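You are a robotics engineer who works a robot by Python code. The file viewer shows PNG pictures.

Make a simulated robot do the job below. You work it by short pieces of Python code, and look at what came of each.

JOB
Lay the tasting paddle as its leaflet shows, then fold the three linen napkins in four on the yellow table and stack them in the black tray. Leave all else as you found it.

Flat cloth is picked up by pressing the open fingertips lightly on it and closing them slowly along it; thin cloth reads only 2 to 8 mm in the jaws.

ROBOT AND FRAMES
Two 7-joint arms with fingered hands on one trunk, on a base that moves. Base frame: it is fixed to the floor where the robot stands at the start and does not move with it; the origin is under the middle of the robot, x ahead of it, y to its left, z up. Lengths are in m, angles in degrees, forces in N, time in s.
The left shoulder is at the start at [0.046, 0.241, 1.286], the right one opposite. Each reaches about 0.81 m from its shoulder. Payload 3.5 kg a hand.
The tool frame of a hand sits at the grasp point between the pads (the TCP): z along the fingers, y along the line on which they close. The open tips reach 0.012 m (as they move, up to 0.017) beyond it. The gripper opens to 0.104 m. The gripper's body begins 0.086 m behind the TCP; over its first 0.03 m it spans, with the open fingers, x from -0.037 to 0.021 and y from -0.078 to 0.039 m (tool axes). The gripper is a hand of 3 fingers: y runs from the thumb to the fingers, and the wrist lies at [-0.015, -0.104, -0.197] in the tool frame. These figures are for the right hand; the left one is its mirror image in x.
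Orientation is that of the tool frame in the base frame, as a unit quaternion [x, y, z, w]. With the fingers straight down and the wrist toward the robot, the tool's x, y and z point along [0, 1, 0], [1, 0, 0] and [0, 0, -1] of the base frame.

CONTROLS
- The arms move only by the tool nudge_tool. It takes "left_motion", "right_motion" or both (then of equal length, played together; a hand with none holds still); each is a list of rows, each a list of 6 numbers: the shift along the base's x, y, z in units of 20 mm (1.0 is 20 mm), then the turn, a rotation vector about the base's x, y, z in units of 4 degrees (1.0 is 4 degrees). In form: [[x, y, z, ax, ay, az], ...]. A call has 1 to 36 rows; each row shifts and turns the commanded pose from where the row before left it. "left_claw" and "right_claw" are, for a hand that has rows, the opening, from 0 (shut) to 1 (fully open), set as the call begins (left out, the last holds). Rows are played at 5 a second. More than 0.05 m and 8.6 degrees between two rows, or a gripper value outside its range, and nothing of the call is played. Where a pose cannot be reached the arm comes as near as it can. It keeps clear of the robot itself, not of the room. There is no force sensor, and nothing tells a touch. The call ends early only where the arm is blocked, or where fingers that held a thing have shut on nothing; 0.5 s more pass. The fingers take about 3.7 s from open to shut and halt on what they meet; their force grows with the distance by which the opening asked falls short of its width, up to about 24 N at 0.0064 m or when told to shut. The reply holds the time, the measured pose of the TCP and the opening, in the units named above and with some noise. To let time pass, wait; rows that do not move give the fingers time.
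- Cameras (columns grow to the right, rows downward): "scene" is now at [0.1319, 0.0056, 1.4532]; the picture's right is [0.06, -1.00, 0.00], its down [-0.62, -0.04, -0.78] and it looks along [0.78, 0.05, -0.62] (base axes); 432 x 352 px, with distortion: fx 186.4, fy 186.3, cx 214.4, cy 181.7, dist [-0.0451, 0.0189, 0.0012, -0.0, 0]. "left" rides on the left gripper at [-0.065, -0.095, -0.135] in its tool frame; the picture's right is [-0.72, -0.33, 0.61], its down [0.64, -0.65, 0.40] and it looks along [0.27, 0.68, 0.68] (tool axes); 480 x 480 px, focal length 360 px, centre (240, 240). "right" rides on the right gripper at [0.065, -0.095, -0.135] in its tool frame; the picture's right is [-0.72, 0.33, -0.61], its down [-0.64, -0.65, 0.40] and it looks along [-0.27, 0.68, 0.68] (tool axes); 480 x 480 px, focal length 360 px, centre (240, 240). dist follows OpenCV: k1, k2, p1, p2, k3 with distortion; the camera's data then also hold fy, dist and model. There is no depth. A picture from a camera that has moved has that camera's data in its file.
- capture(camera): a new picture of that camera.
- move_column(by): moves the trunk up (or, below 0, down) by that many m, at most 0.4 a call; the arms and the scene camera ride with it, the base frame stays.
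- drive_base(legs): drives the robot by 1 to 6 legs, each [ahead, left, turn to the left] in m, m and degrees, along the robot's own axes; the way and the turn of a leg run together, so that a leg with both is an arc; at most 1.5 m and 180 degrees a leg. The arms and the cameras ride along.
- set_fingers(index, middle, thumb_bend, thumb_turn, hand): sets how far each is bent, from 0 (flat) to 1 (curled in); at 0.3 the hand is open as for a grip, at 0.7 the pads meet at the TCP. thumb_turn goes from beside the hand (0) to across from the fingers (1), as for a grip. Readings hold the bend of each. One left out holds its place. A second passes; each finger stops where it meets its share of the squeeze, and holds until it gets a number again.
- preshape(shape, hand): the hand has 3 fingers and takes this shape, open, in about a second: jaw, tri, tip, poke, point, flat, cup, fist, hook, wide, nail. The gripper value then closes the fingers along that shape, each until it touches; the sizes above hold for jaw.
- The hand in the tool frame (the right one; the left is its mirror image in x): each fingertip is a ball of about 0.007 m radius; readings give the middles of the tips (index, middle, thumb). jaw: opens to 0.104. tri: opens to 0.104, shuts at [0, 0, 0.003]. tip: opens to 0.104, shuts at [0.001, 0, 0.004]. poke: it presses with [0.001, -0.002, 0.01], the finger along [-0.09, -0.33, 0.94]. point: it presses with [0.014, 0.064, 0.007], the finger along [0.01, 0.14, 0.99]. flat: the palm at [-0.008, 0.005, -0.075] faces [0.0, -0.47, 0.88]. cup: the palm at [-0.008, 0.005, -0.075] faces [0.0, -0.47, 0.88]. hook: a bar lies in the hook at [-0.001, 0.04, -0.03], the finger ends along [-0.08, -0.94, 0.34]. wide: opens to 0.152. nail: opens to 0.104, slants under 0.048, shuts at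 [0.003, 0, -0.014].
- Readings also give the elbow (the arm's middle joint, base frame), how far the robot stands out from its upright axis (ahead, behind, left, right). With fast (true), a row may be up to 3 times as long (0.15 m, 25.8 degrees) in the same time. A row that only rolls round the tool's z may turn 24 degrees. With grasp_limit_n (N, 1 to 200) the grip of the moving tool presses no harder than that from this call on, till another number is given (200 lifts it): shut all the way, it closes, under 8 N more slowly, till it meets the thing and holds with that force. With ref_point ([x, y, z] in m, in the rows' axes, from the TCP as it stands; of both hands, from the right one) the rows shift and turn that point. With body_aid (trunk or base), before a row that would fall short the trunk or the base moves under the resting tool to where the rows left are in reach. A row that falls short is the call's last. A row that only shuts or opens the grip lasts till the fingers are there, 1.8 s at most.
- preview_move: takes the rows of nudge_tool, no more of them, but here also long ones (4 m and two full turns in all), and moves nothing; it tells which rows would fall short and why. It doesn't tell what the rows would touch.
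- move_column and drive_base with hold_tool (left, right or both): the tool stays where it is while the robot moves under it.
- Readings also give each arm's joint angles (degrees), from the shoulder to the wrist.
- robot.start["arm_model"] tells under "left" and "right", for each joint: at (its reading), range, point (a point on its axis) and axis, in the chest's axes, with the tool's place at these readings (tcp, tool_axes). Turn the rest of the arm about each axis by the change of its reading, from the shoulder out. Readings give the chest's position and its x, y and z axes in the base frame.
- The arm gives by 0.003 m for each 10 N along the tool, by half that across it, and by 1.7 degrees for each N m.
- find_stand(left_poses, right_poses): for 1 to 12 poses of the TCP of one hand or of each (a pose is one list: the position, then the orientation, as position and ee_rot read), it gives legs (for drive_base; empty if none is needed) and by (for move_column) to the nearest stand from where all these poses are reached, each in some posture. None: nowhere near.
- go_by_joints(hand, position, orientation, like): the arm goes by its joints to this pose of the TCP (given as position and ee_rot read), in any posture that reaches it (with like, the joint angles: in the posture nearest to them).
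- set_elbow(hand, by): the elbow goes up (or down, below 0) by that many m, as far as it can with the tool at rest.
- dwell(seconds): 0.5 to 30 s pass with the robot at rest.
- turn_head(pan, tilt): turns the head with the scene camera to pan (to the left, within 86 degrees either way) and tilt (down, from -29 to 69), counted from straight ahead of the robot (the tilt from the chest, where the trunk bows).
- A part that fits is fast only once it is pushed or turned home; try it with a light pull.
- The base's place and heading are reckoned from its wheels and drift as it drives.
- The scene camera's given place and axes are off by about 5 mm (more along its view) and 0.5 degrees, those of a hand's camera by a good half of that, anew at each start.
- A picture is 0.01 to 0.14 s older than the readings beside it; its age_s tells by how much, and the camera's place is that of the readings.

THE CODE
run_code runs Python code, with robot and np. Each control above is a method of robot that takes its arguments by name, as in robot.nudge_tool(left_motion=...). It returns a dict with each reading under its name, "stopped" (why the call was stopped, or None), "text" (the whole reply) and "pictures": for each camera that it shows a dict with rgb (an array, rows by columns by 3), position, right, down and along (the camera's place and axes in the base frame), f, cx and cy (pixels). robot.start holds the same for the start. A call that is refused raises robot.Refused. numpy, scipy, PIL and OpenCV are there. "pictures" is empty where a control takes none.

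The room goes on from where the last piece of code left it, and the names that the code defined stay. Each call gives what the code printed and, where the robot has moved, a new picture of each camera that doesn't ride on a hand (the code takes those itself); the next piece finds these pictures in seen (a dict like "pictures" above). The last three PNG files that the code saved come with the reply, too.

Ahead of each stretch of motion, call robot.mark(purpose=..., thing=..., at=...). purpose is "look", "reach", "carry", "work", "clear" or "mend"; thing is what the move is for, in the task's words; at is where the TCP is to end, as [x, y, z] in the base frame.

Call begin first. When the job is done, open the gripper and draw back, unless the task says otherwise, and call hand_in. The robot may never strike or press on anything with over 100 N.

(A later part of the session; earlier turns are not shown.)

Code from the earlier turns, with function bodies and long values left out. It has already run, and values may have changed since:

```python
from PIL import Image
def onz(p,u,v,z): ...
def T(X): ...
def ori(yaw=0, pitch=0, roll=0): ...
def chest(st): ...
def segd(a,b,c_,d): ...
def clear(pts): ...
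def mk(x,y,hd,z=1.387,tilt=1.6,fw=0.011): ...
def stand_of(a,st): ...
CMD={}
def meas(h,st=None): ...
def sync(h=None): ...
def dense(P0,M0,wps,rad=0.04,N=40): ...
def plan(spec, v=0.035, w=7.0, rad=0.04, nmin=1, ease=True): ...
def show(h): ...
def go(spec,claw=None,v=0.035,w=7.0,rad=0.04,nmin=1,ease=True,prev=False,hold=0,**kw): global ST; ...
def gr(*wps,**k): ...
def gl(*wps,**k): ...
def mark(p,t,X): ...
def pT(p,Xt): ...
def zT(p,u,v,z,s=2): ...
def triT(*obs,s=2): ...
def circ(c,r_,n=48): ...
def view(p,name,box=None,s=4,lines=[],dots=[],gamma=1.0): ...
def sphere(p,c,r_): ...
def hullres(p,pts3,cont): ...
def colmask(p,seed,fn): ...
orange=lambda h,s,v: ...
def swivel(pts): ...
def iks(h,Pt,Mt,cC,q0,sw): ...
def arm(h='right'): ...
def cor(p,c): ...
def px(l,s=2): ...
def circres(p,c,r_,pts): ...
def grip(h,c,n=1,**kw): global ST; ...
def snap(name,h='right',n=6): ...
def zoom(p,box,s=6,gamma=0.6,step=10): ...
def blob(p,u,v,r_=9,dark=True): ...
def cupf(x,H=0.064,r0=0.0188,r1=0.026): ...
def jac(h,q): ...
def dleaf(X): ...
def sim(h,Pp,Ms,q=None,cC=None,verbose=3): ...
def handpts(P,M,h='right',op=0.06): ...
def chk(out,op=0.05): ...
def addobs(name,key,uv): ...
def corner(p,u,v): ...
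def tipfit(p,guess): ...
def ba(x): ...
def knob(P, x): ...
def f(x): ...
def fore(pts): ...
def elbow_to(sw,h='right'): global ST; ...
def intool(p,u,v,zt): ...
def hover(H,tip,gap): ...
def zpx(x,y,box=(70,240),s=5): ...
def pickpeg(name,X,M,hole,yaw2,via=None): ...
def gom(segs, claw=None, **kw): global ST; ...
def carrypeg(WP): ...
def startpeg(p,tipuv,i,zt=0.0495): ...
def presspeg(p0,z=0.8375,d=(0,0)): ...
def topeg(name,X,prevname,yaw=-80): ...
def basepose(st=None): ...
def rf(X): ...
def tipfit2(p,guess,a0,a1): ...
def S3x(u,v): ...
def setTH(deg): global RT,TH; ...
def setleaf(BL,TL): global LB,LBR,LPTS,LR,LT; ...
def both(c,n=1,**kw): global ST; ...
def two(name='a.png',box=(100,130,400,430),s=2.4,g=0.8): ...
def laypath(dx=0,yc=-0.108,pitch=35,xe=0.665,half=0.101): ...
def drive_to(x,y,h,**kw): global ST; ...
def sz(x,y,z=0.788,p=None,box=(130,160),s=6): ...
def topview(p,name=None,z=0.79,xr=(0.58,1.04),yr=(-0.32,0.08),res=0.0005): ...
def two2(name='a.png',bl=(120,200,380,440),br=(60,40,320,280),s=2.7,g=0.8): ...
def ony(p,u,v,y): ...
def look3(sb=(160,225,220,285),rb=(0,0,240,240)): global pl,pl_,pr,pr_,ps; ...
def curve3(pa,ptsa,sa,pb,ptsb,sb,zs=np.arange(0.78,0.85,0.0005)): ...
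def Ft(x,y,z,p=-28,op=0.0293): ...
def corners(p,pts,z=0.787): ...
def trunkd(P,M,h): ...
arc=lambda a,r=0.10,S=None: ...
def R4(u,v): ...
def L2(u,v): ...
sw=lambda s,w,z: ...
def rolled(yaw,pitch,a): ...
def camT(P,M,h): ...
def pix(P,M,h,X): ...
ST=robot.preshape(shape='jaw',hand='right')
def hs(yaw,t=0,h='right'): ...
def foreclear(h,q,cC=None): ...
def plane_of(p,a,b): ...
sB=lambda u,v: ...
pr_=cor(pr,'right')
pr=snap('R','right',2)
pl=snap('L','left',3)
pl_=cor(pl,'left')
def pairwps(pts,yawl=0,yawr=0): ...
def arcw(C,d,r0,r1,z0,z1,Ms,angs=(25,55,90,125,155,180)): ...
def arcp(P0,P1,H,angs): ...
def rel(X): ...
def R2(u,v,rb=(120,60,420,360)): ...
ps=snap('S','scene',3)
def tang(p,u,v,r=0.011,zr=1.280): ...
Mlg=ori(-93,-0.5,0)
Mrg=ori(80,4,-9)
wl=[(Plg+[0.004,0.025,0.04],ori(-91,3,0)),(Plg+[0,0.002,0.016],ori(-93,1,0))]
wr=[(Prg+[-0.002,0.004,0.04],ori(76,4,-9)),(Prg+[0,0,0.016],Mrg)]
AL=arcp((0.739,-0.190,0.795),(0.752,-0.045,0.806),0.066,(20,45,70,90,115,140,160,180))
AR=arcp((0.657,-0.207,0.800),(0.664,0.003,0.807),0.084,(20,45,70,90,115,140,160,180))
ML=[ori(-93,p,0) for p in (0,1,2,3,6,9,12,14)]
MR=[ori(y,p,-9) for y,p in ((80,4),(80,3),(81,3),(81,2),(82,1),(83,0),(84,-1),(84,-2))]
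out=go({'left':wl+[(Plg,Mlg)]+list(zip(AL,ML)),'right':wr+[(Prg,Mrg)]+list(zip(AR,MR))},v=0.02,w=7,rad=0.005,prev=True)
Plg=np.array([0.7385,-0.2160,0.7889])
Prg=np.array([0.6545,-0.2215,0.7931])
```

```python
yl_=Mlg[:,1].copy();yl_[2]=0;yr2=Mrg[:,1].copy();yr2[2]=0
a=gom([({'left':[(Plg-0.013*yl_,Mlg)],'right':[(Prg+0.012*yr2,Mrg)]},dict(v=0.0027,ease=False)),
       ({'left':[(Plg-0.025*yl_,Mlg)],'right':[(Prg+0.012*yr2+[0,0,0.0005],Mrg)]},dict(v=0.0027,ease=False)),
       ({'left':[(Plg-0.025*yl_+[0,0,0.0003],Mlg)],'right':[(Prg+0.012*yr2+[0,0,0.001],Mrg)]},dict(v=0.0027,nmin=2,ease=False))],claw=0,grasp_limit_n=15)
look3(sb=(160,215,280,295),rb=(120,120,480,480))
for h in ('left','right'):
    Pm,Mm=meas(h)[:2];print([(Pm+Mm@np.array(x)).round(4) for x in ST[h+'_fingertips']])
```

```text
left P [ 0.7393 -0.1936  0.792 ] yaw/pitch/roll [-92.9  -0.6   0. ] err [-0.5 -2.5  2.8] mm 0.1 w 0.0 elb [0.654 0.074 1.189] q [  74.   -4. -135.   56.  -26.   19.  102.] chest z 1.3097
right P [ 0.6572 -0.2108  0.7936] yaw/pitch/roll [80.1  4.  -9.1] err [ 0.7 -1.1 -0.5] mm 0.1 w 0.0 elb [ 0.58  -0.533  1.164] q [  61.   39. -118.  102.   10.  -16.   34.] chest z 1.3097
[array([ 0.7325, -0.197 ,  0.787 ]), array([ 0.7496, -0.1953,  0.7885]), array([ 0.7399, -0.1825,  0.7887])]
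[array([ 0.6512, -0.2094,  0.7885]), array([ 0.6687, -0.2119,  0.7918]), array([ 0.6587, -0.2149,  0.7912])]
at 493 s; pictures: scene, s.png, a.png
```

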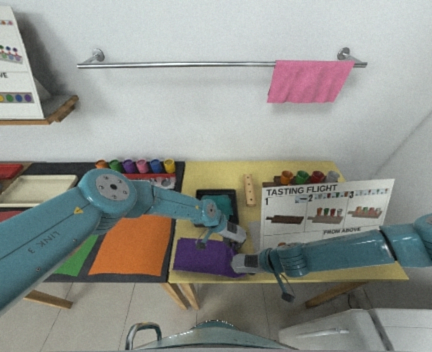

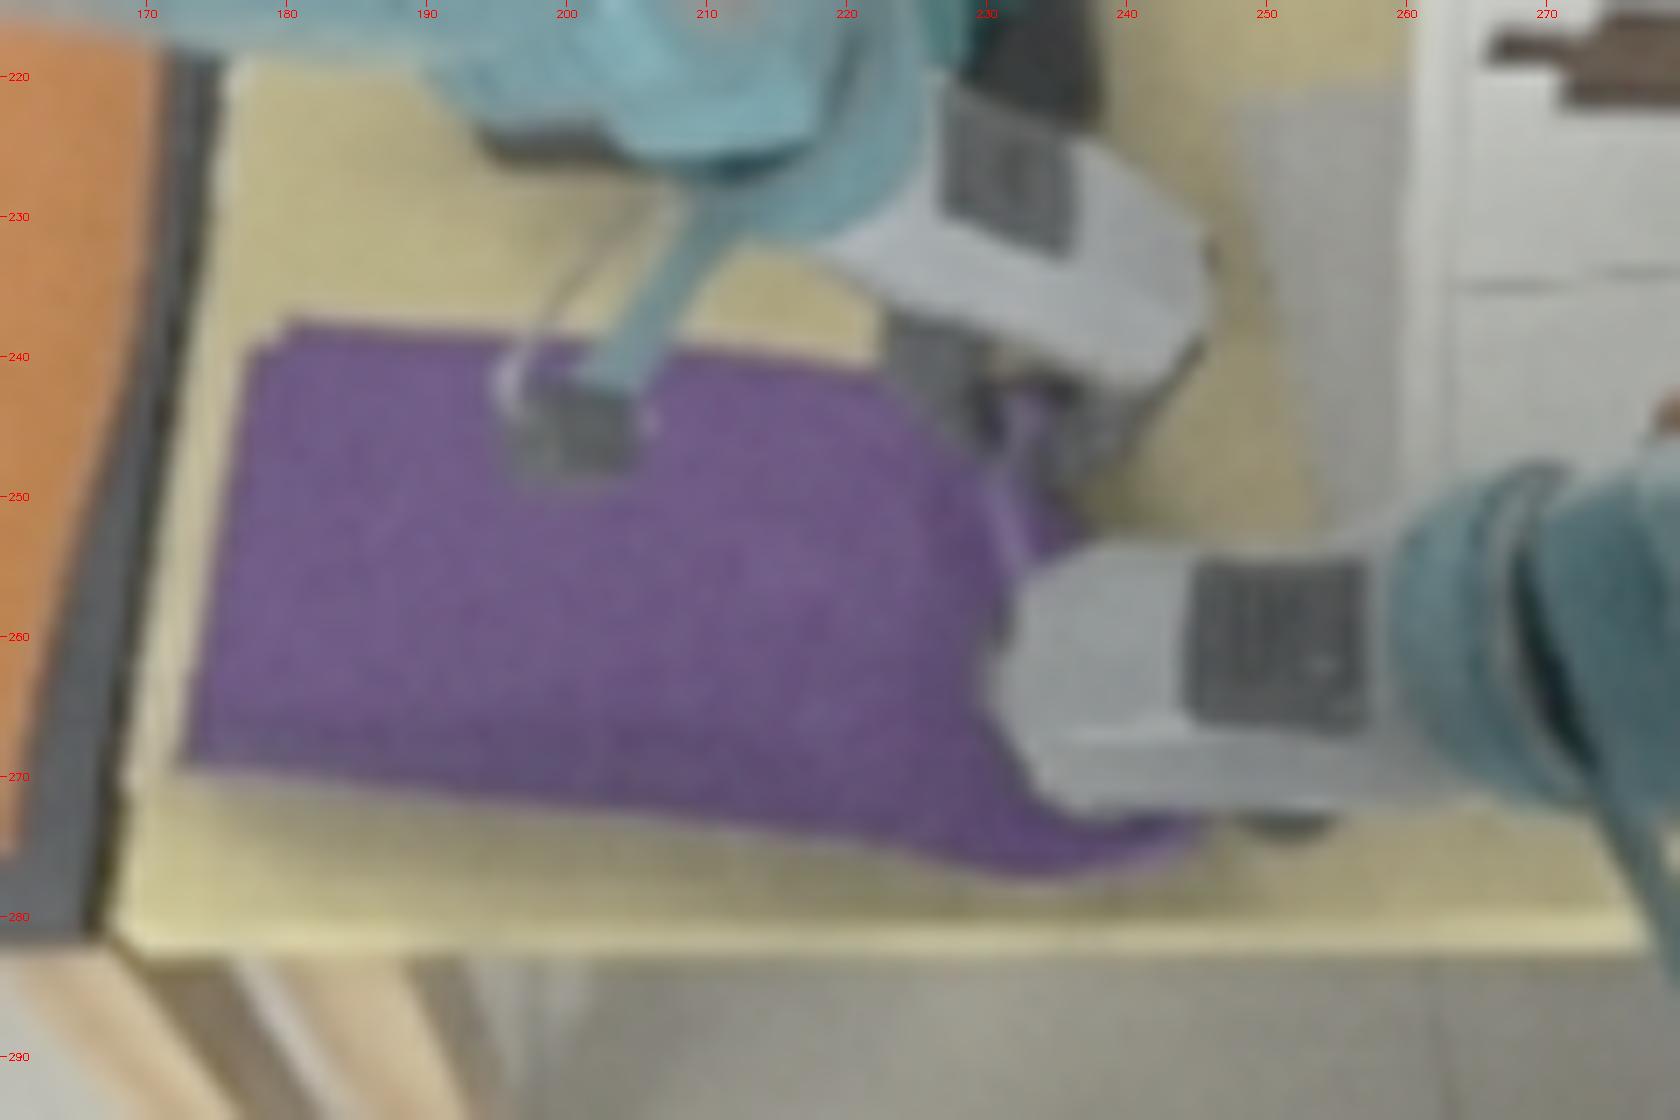

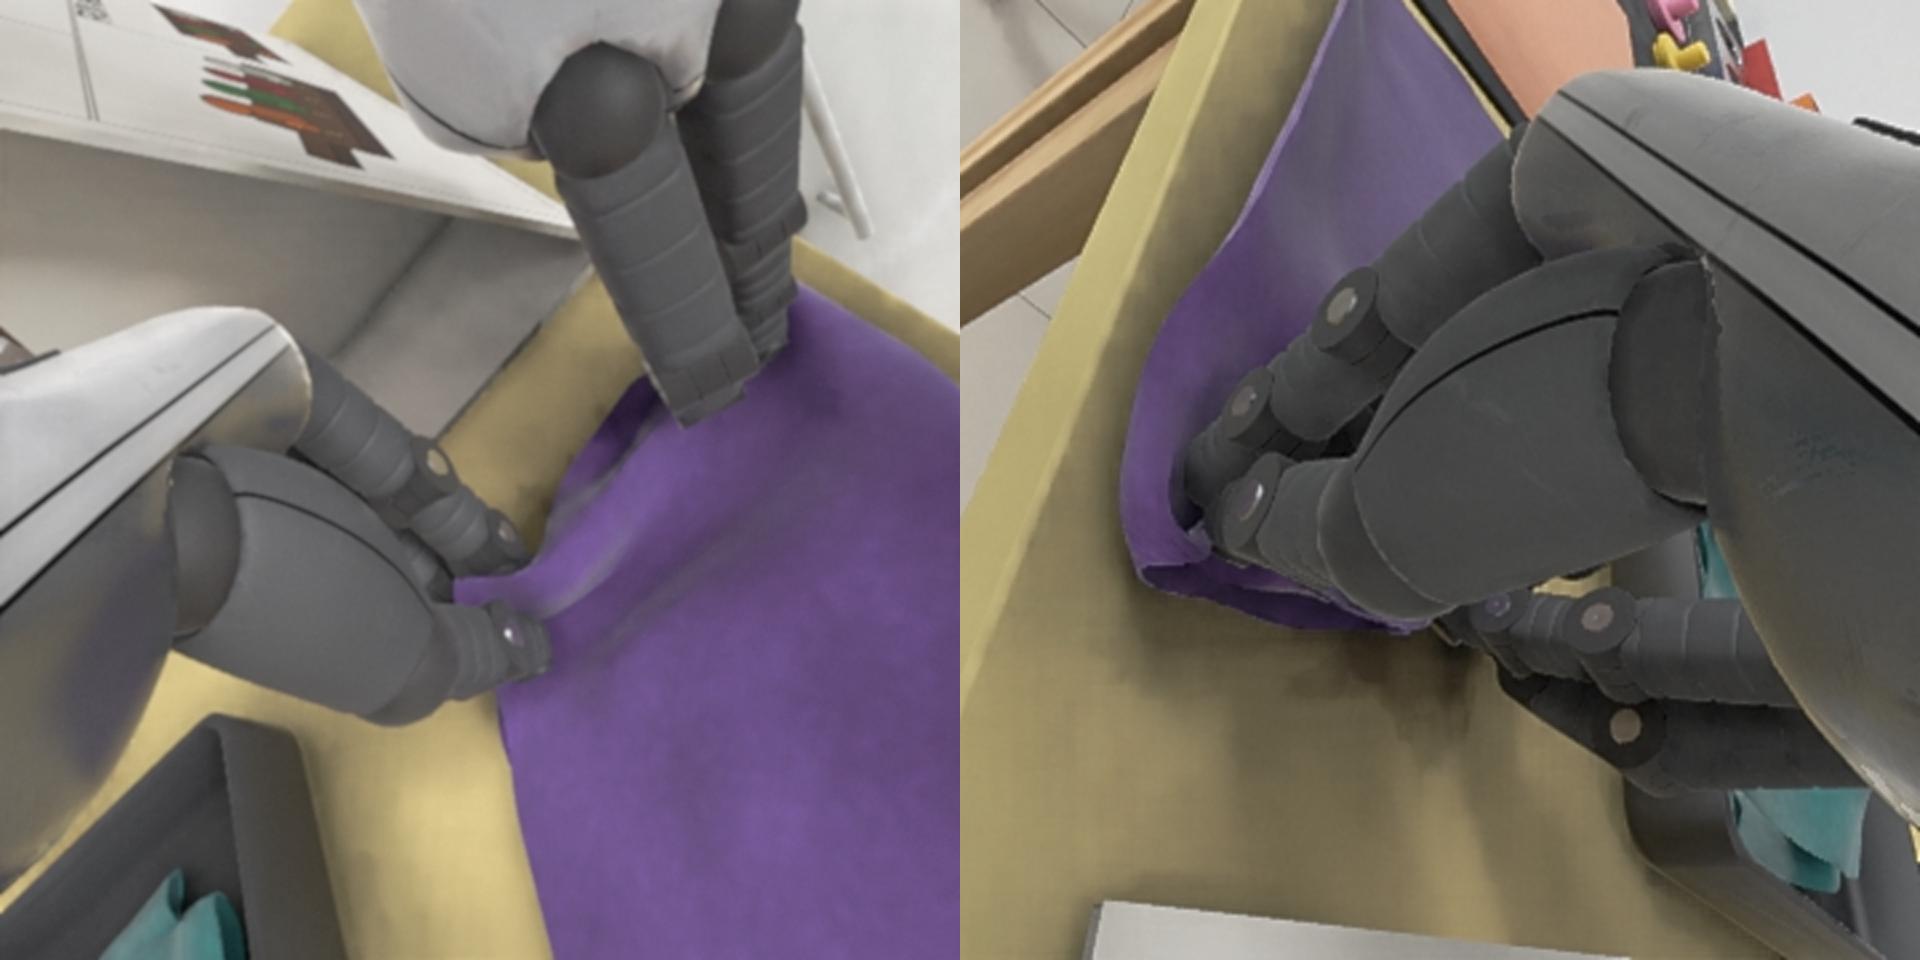

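```python
AL=arcp((0.739,-0.191,0.793),(0.752,-0.045,0.806),0.066,(20,45,70,90,115,140,160,180))
AR=arcp((0.657,-0.210,0.796),(0.672,-0.003,0.807),0.082,(20,45,70,90,115,140,160,180))
mark('work','purple napkin: second fold',AL[-1])
a=go({'left':list(zip(AL[:2],ML[:2])),'right':list(zip(AR[:2],MR[:2]))},v=0.011,rad=0.015)
look3(sb=(160,215,280,295),rb=(0,0,480,480))
```

```text
left P [ 0.7404 -0.1706  0.8419] yaw/pitch/roll [-92.8   0.9   0.1] err [-0.5 -1.   0.3] mm 0.3 w 0.0 elb [0.671 0.118 1.231] q [  82.    4. -132.   72.  -36.   16.  112.] chest z 1.3104
right P [ 0.6592 -0.1809  0.8552] yaw/pitch/roll [80.3  2.9 -8.6] err [-0.  -1.2 -0.4] mm 0.5 w 0.0 elb [ 0.612 -0.522  1.205] q [  73.   36. -122.  113.   17.  -25.   37.] chest z 1.3104
at 496 s; pictures: scene, s.png, a.png
```

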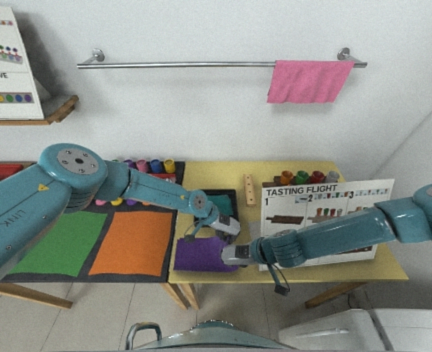

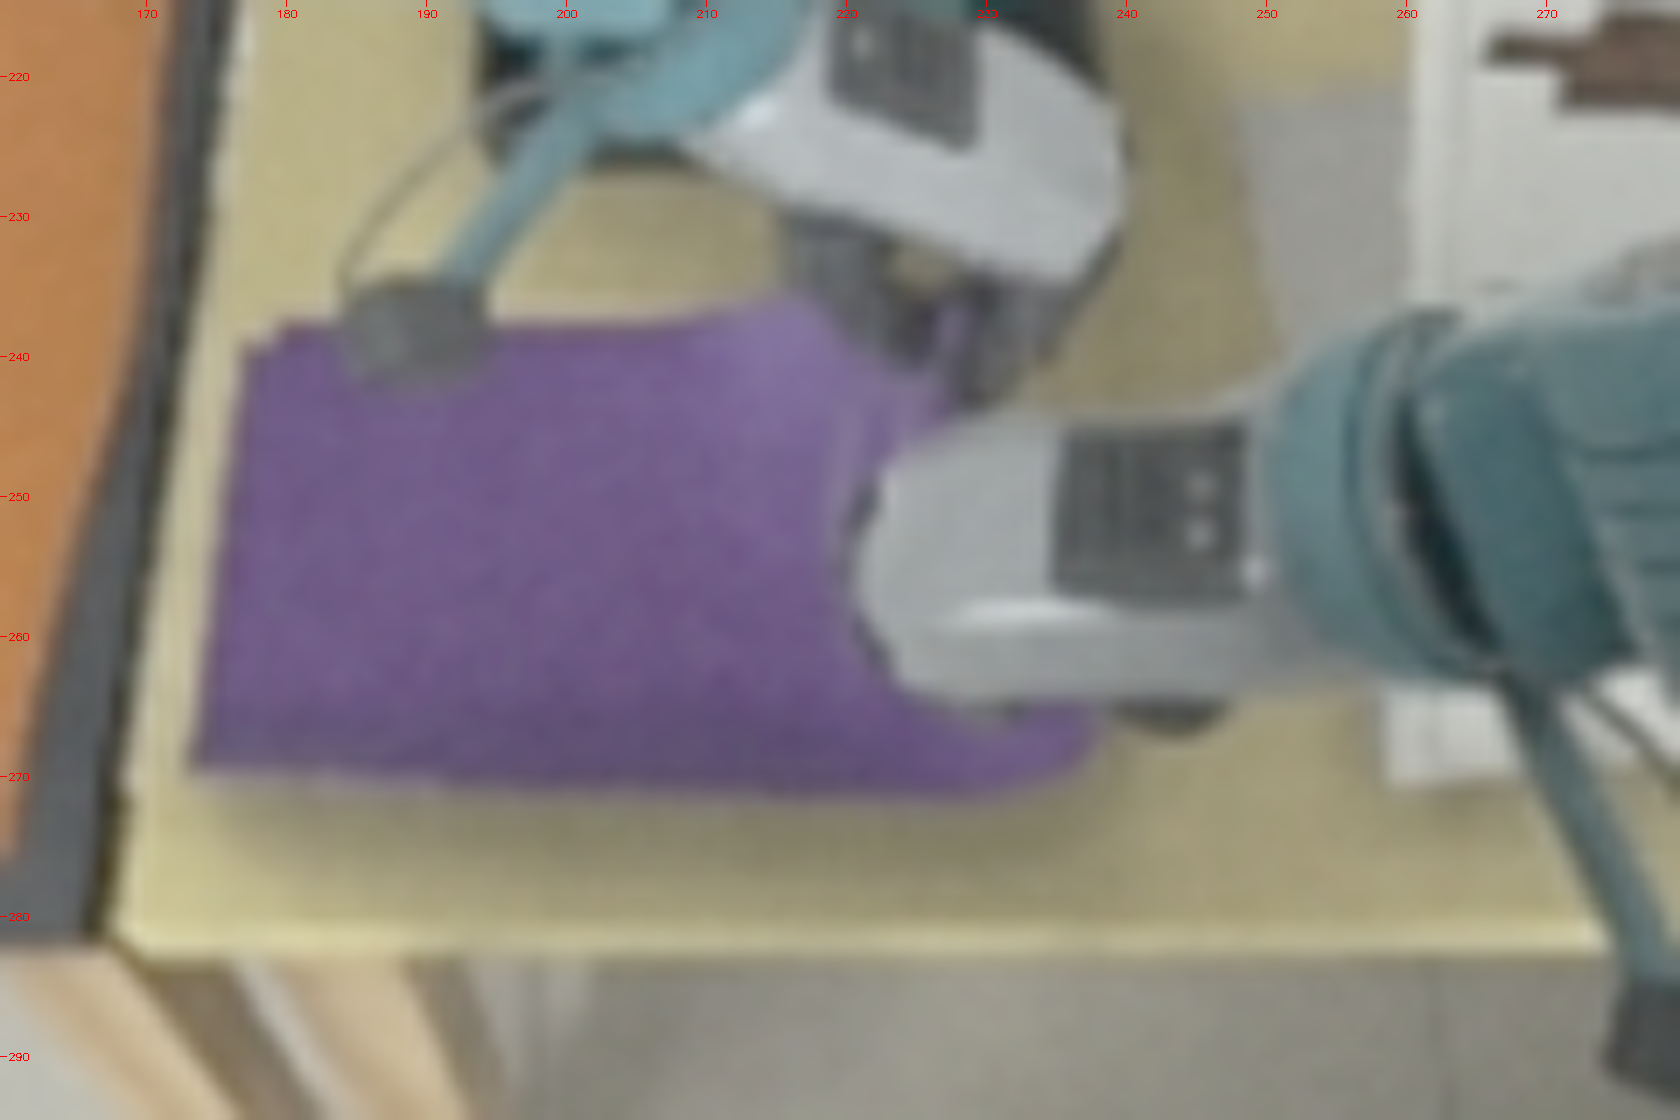

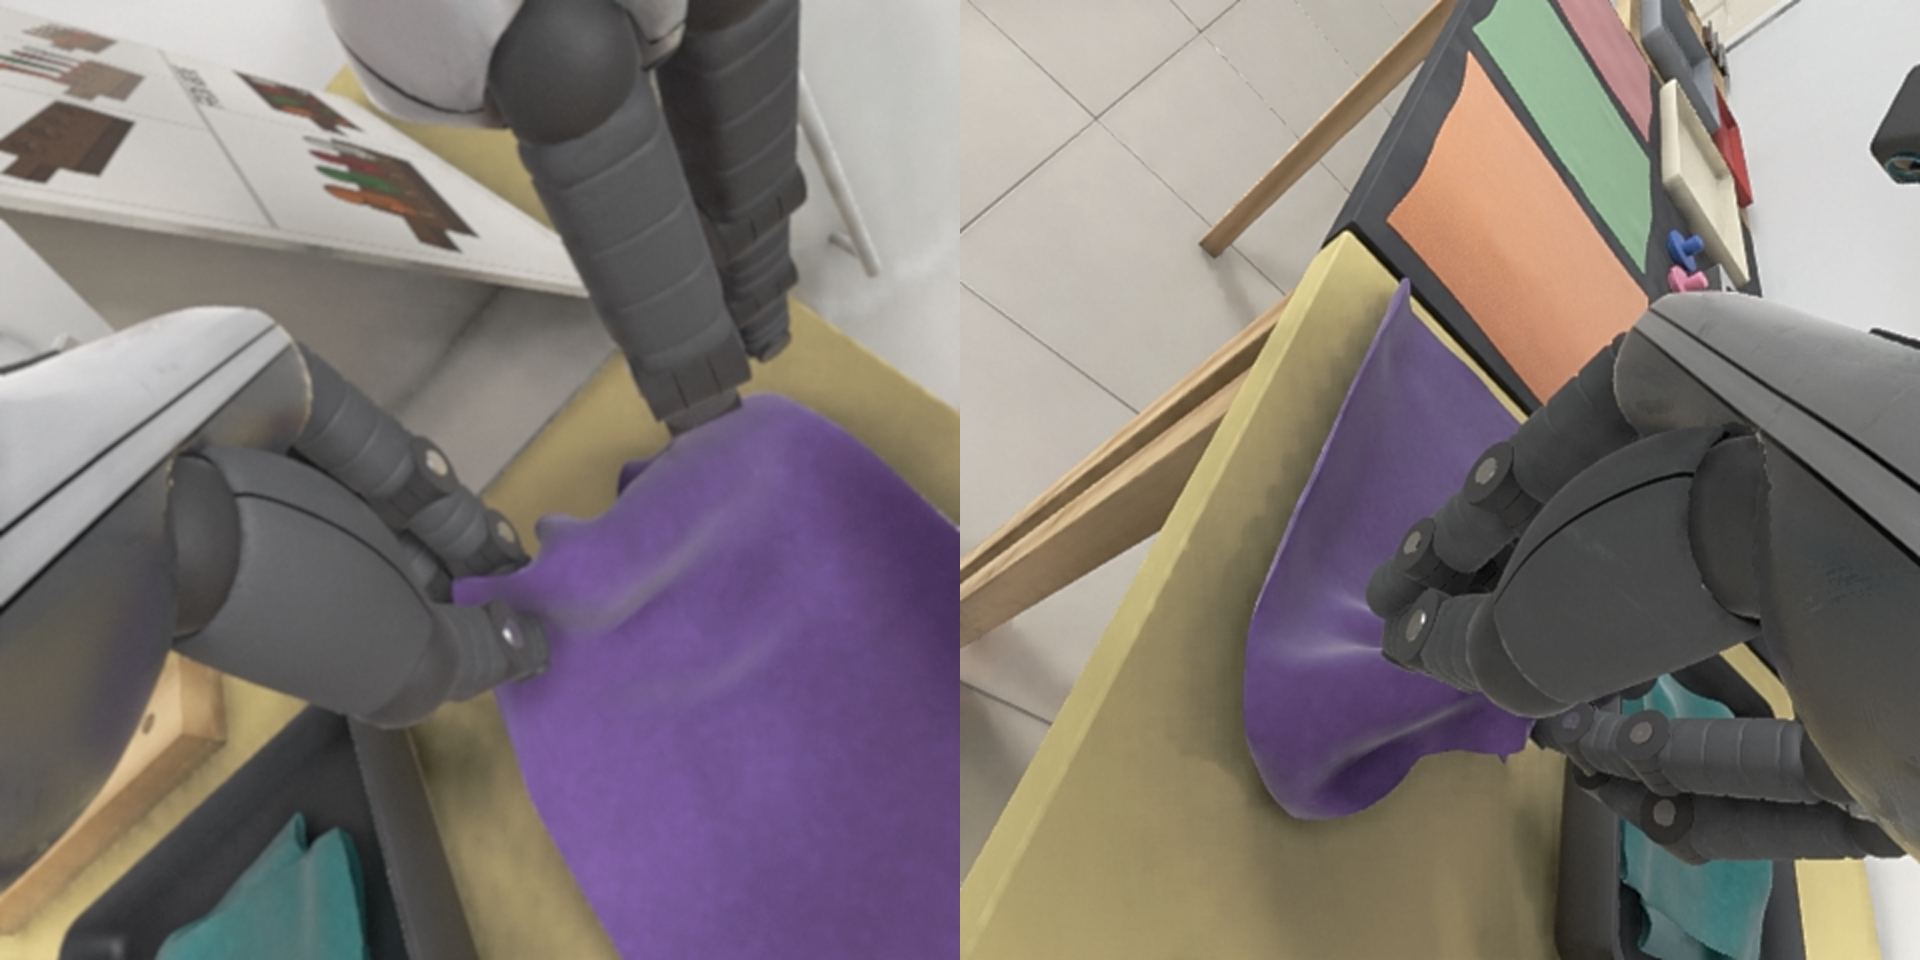

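```python
Image.fromarray(np.hstack([view(pl,None,(260,140,420,300),6,gamma=0.6),view(pr,None,(130,260,290,420),6,gamma=0.6)])).save('b.png')
Pm,Mm=meas('right')[:2];tips=np.array([Pm+Mm@np.array(x) for x in ST['right_fingertips']]);print(tips.round(4))
print(pT(pl_,tips),pT(pr_,tips))
for z in (0.80,0.815,0.83,0.845):
    print(z);corners(pl_,{'sil':(700,428),'sil2':(770,395),'tab':(625,465)},z);corners(pr_,{'conv':(1385-960,650),'tip':(1300-960,818),'front':(1245-960,690)},z)
```

```text
[[ 0.6531 -0.1795  0.8501]
 [ 0.6712 -0.1793  0.8532]
 [ 0.6604 -0.1858  0.8533]]
[[376.8723 156.71  ]
 [341.6143 183.3281]
 [352.1118 158.0836]] [[215.1194 299.3975]
 [243.6359 315.155 ]
 [227.0416 316.2902]]
0.8
sil [ 0.676  -0.2054  0.8   ]
sil2 [ 0.6564 -0.1978  0.8   ]
tab [ 0.6996 -0.2141  0.8   ]
conv [ 0.6944 -0.1609  0.8   ]
tip [ 0.6806 -0.219   0.8   ]
front [ 0.6511 -0.1957  0.8   ]
0.815
sil [ 0.6765 -0.1938  0.815 ]
sil2 [ 0.6586 -0.1867  0.815 ]
tab [ 0.698  -0.2017  0.815 ]
conv [ 0.6827 -0.1703  0.815 ]
tip [ 0.6701 -0.2234  0.815 ]
front [ 0.6432 -0.2021  0.815 ]
0.83
sil [ 0.677  -0.1821  0.83  ]
sil2 [ 0.6608 -0.1757  0.83  ]
tab [ 0.6965 -0.1892  0.83  ]
conv [ 0.671  -0.1797  0.83  ]
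tip [ 0.6596 -0.2279  0.83  ]
front [ 0.6352 -0.2085  0.83  ]
0.845
sil [ 0.6775 -0.1704  0.845 ]
sil2 [ 0.663  -0.1647  0.845 ]
tab [ 0.695  -0.1768  0.845 ]
conv [ 0.6593 -0.1891  0.845 ]
tip [ 0.6491 -0.2323  0.845 ]
front [ 0.6272 -0.215   0.845 ]
at 496 s; pictures: b.png
```

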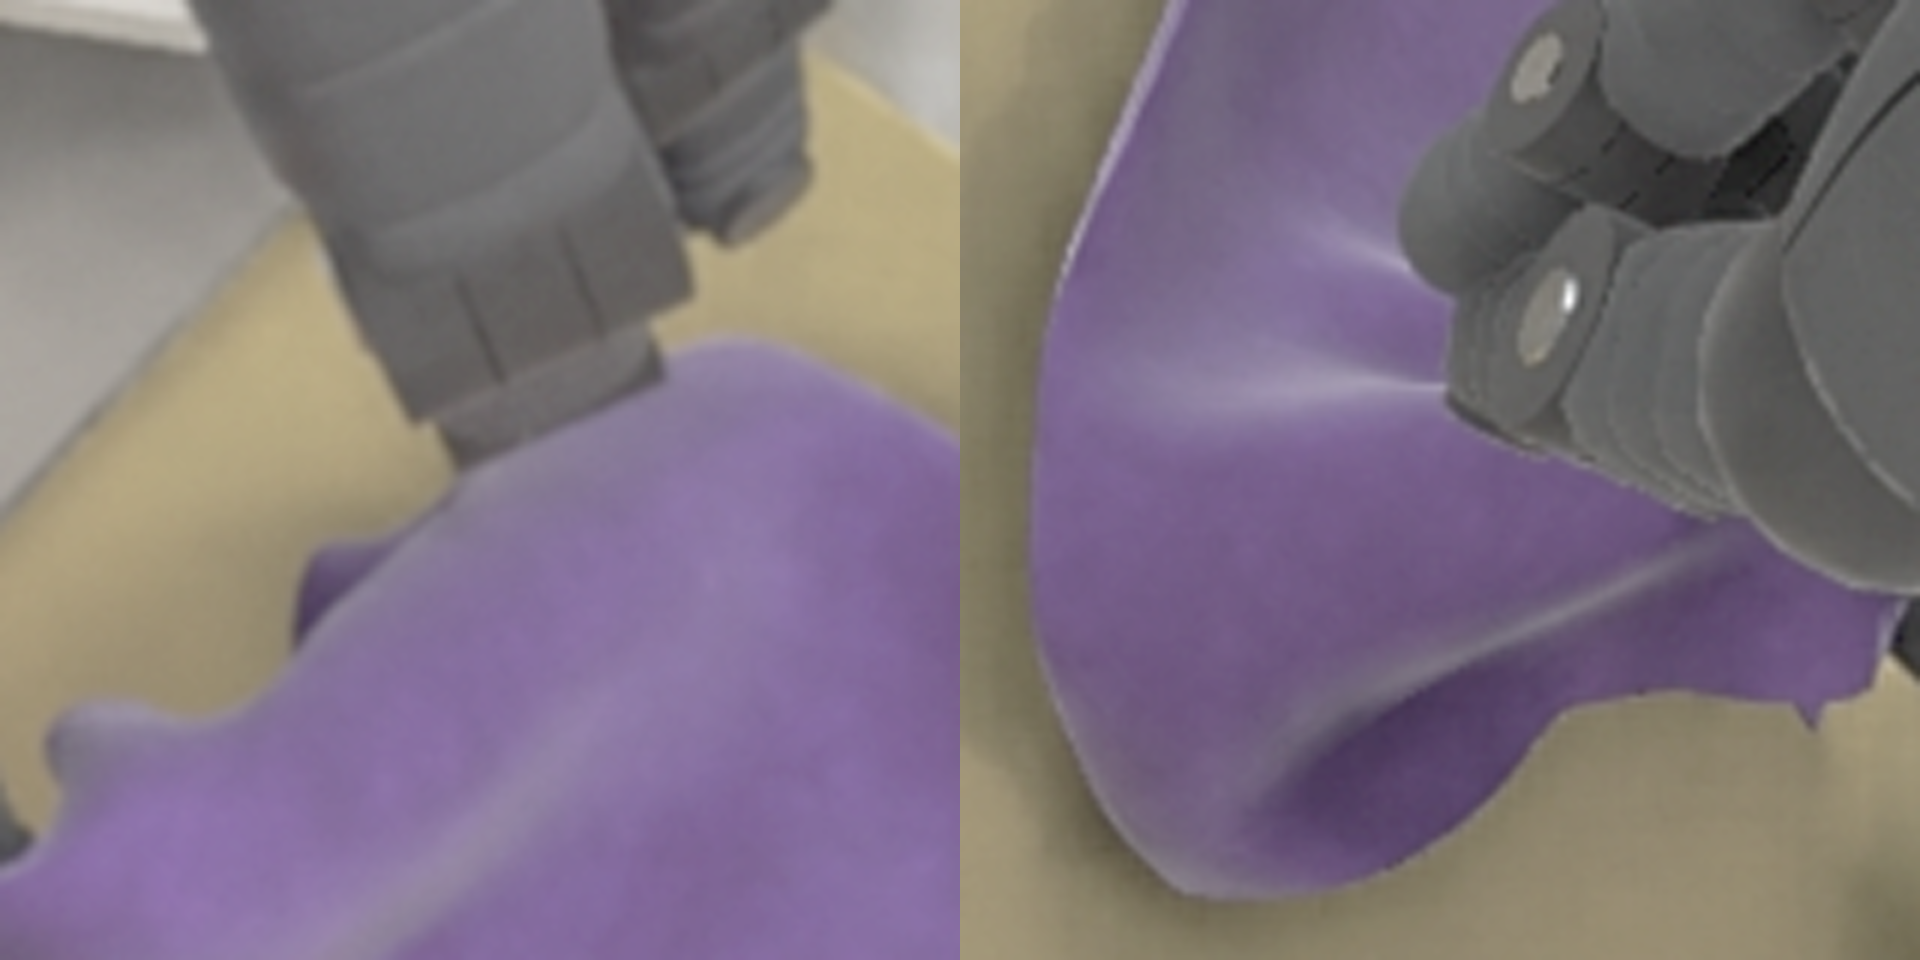

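```python
Mrg=ori(82,3,-8);Prg=np.array([0.655,-0.208,0.7922])
mark('mend','purple napkin: take the front corner again',Prg)
a=go({'left':[(np.array([0.740,-0.176,0.825]),ML[0]),(np.array([0.7395,-0.184,0.806]),ML[0])],'right':[(np.array([0.656,-0.197,0.85]),Mrg),(np.array([0.655,-0.206,0.835]),Mrg)]},claw={'left':None,'right':0.44},v=0.005,rad=0.015)
look3(sb=(160,215,280,295),rb=(0,0,480,480))
```

```text
left P [ 0.7386 -0.1854  0.8063] yaw/pitch/roll [-92.9  -0.1  -0.1] err [-0.9 -1.4  0.3] mm 0.2 w 0.0 elb [0.659 0.093 1.197] q [  75.   -0. -131.   62.  -36.   18.  109.] chest z 1.3104
right P [ 0.6552 -0.207   0.8349] yaw/pitch/roll [81.8  2.9 -8. ] err [ 0.2 -1.  -0.1] mm 0.2 w 0.0464 elb [ 0.601 -0.534  1.203] q [  72.   39. -125.  110.   16.  -19.   34.] chest z 1.3104
at 498 s; pictures: scene, s.png, a.png
```

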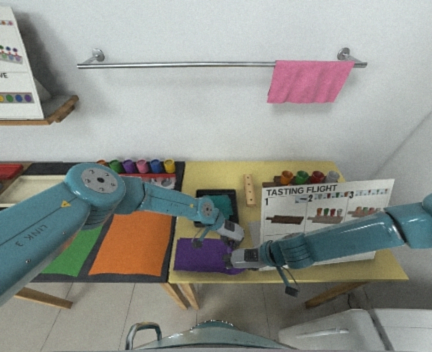

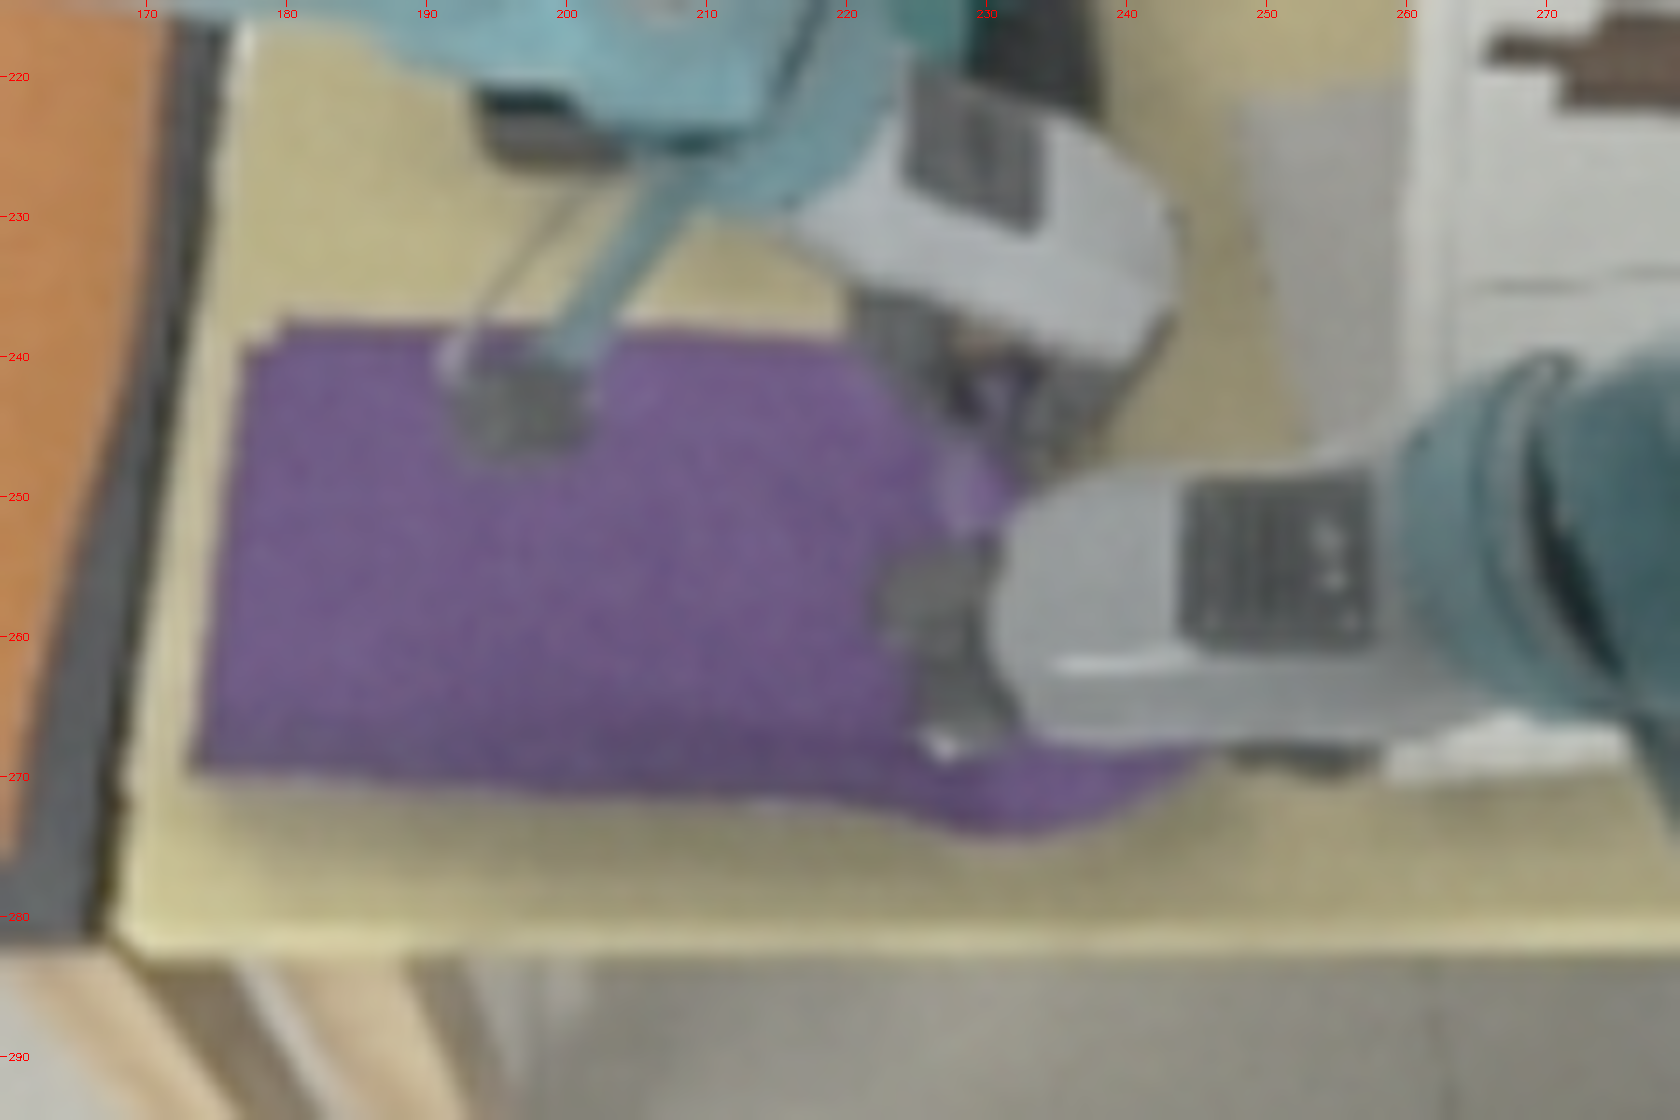

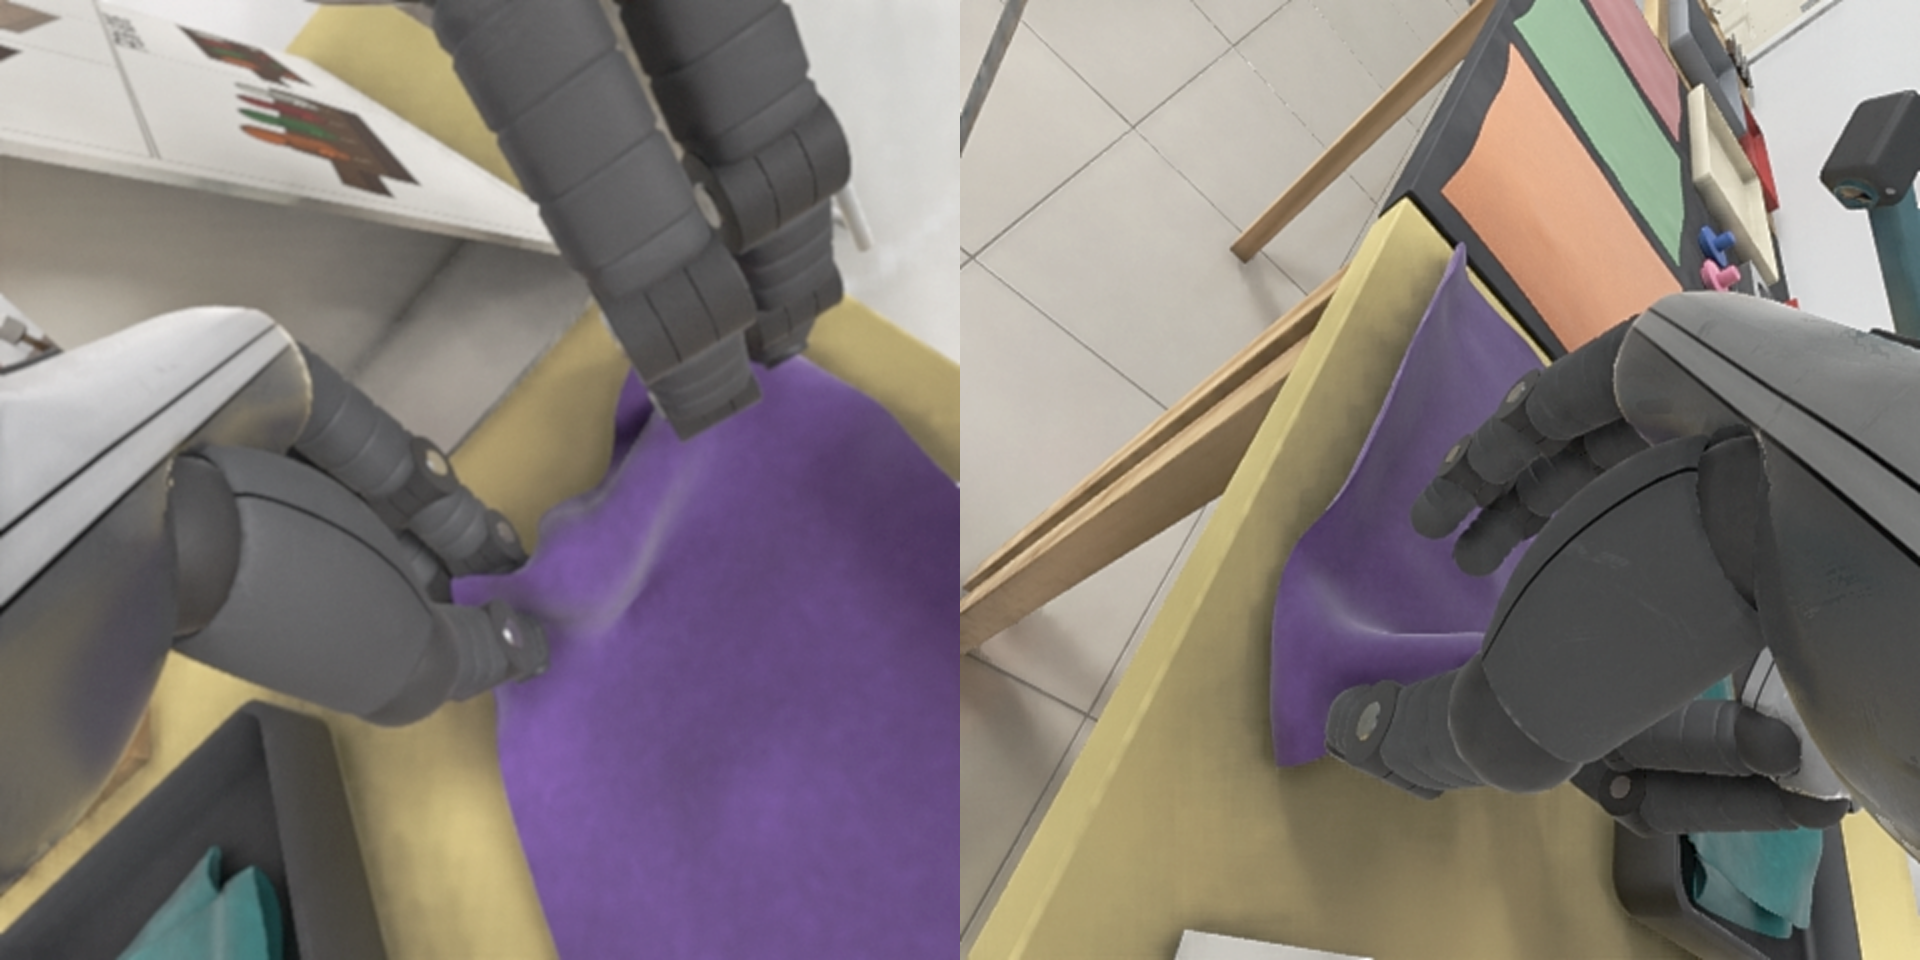

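```python
for z in (0.786,0.795):
    corners(pr_,{'corner':(1278-960,766),'e':(1325-960,760),'bulge':(1285-960,575),'t':(1345-960,490),'FL':(1462-960,243)},z)
corners(pl_,{'tab':(615,430),'tab2':(632,375)},0.786)
for z in (0.80,0.81): corners(pr_,{'ridge':(1380-960,632),'ridge2':(1480-960,633)},z);corners(pl_,{'ridge':(690,465),'r2':(650,560)},z)
for nm,(u,v) in {'FL':(188,772),'BL1':(280,320),'BL2':(245,345),'bulge':(1020,840),'end':(1205,760)}.items():
    print(nm,T(onz(ps,160+u/14-0.5,215+v/14-0.5,0.79)).round(4))
```

```text
corner [ 0.6608 -0.2376  0.786 ]
e [ 0.6744 -0.2301  0.786 ]
bulge [ 0.6413 -0.1889  0.786 ]
t [ 0.6495 -0.1483  0.786 ]
FL [0.6602 0.0311 0.786 ]
corner [ 0.6554 -0.2409  0.795 ]
e [ 0.6683 -0.2338  0.795 ]
bulge [ 0.6369 -0.1948  0.795 ]
t [ 0.6447 -0.1563  0.795 ]
FL [0.6548 0.0136 0.795 ]
tab [ 0.6914 -0.2217  0.786 ]
tab2 [ 0.6777 -0.2325  0.786 ]
ridge [ 0.67   -0.1952  0.8   ]
ridge2 [ 0.7103 -0.1722  0.8   ]
ridge [ 0.6828 -0.1862  0.8   ]
r2 [ 0.7033 -0.1741  0.8   ]
ridge [ 0.6628 -0.2019  0.81  ]
ridge2 [ 0.7006 -0.1804  0.81  ]
ridge [ 0.6826 -0.1791  0.81  ]
r2 [ 0.7017 -0.1679  0.81  ]
FL [0.6546 0.0177 0.79  ]
BL1 [0.7728 0.0085 0.79  ]
BL2 [0.7655 0.0173 0.79  ]
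bulge [ 0.6378 -0.1849  0.79  ]
end [ 0.6558 -0.2316  0.79  ]
at 498 s; pictures: none, as the robot has not moved
```

```python
Mrg=ori(86,2.5,-9);Prg=np.array([0.6615,-0.2152,0.7918])
print(dleaf(handpts(Prg,Mrg,'right',0.036)),np.linalg.norm(handpts(*CMD['left'],'left',0.012)[:,None]-handpts(Prg,Mrg,'right',0.035)[None],axis=2).min())
a=go({'right':[(Prg+[0,-0.001,0.02],Mrg),(Prg+[0,-0.001,0.005],Mrg),(Prg,Mrg)]},claw=0.48,v=0.007,rad=0.005)
Pm,Mm=meas('right')[:2];print([(Pm+Mm@np.array(x)).round(4) for x in ST['right_fingertips']])
look3(sb=(160,215,280,295),rb=(120,120,480,480))
```

```text
0.0244123975657442 0.041745864551902864
right P [ 0.662  -0.2157  0.7937] yaw/pitch/roll [85.9  2.5 -8.8] err [ 0.5 -0.5  1.9] mm 0.2 w 0.0494 elb [ 0.602 -0.521  1.185] q [  68.   36. -126.  100.   14.  -11.   31.] chest z 1.3105
[array([ 0.6593, -0.1827,  0.7902]), array([ 0.6755, -0.1843,  0.7924]), array([ 0.6601, -0.2488,  0.7894])]
at 500 s; pictures: scene, s.png, a.png
```

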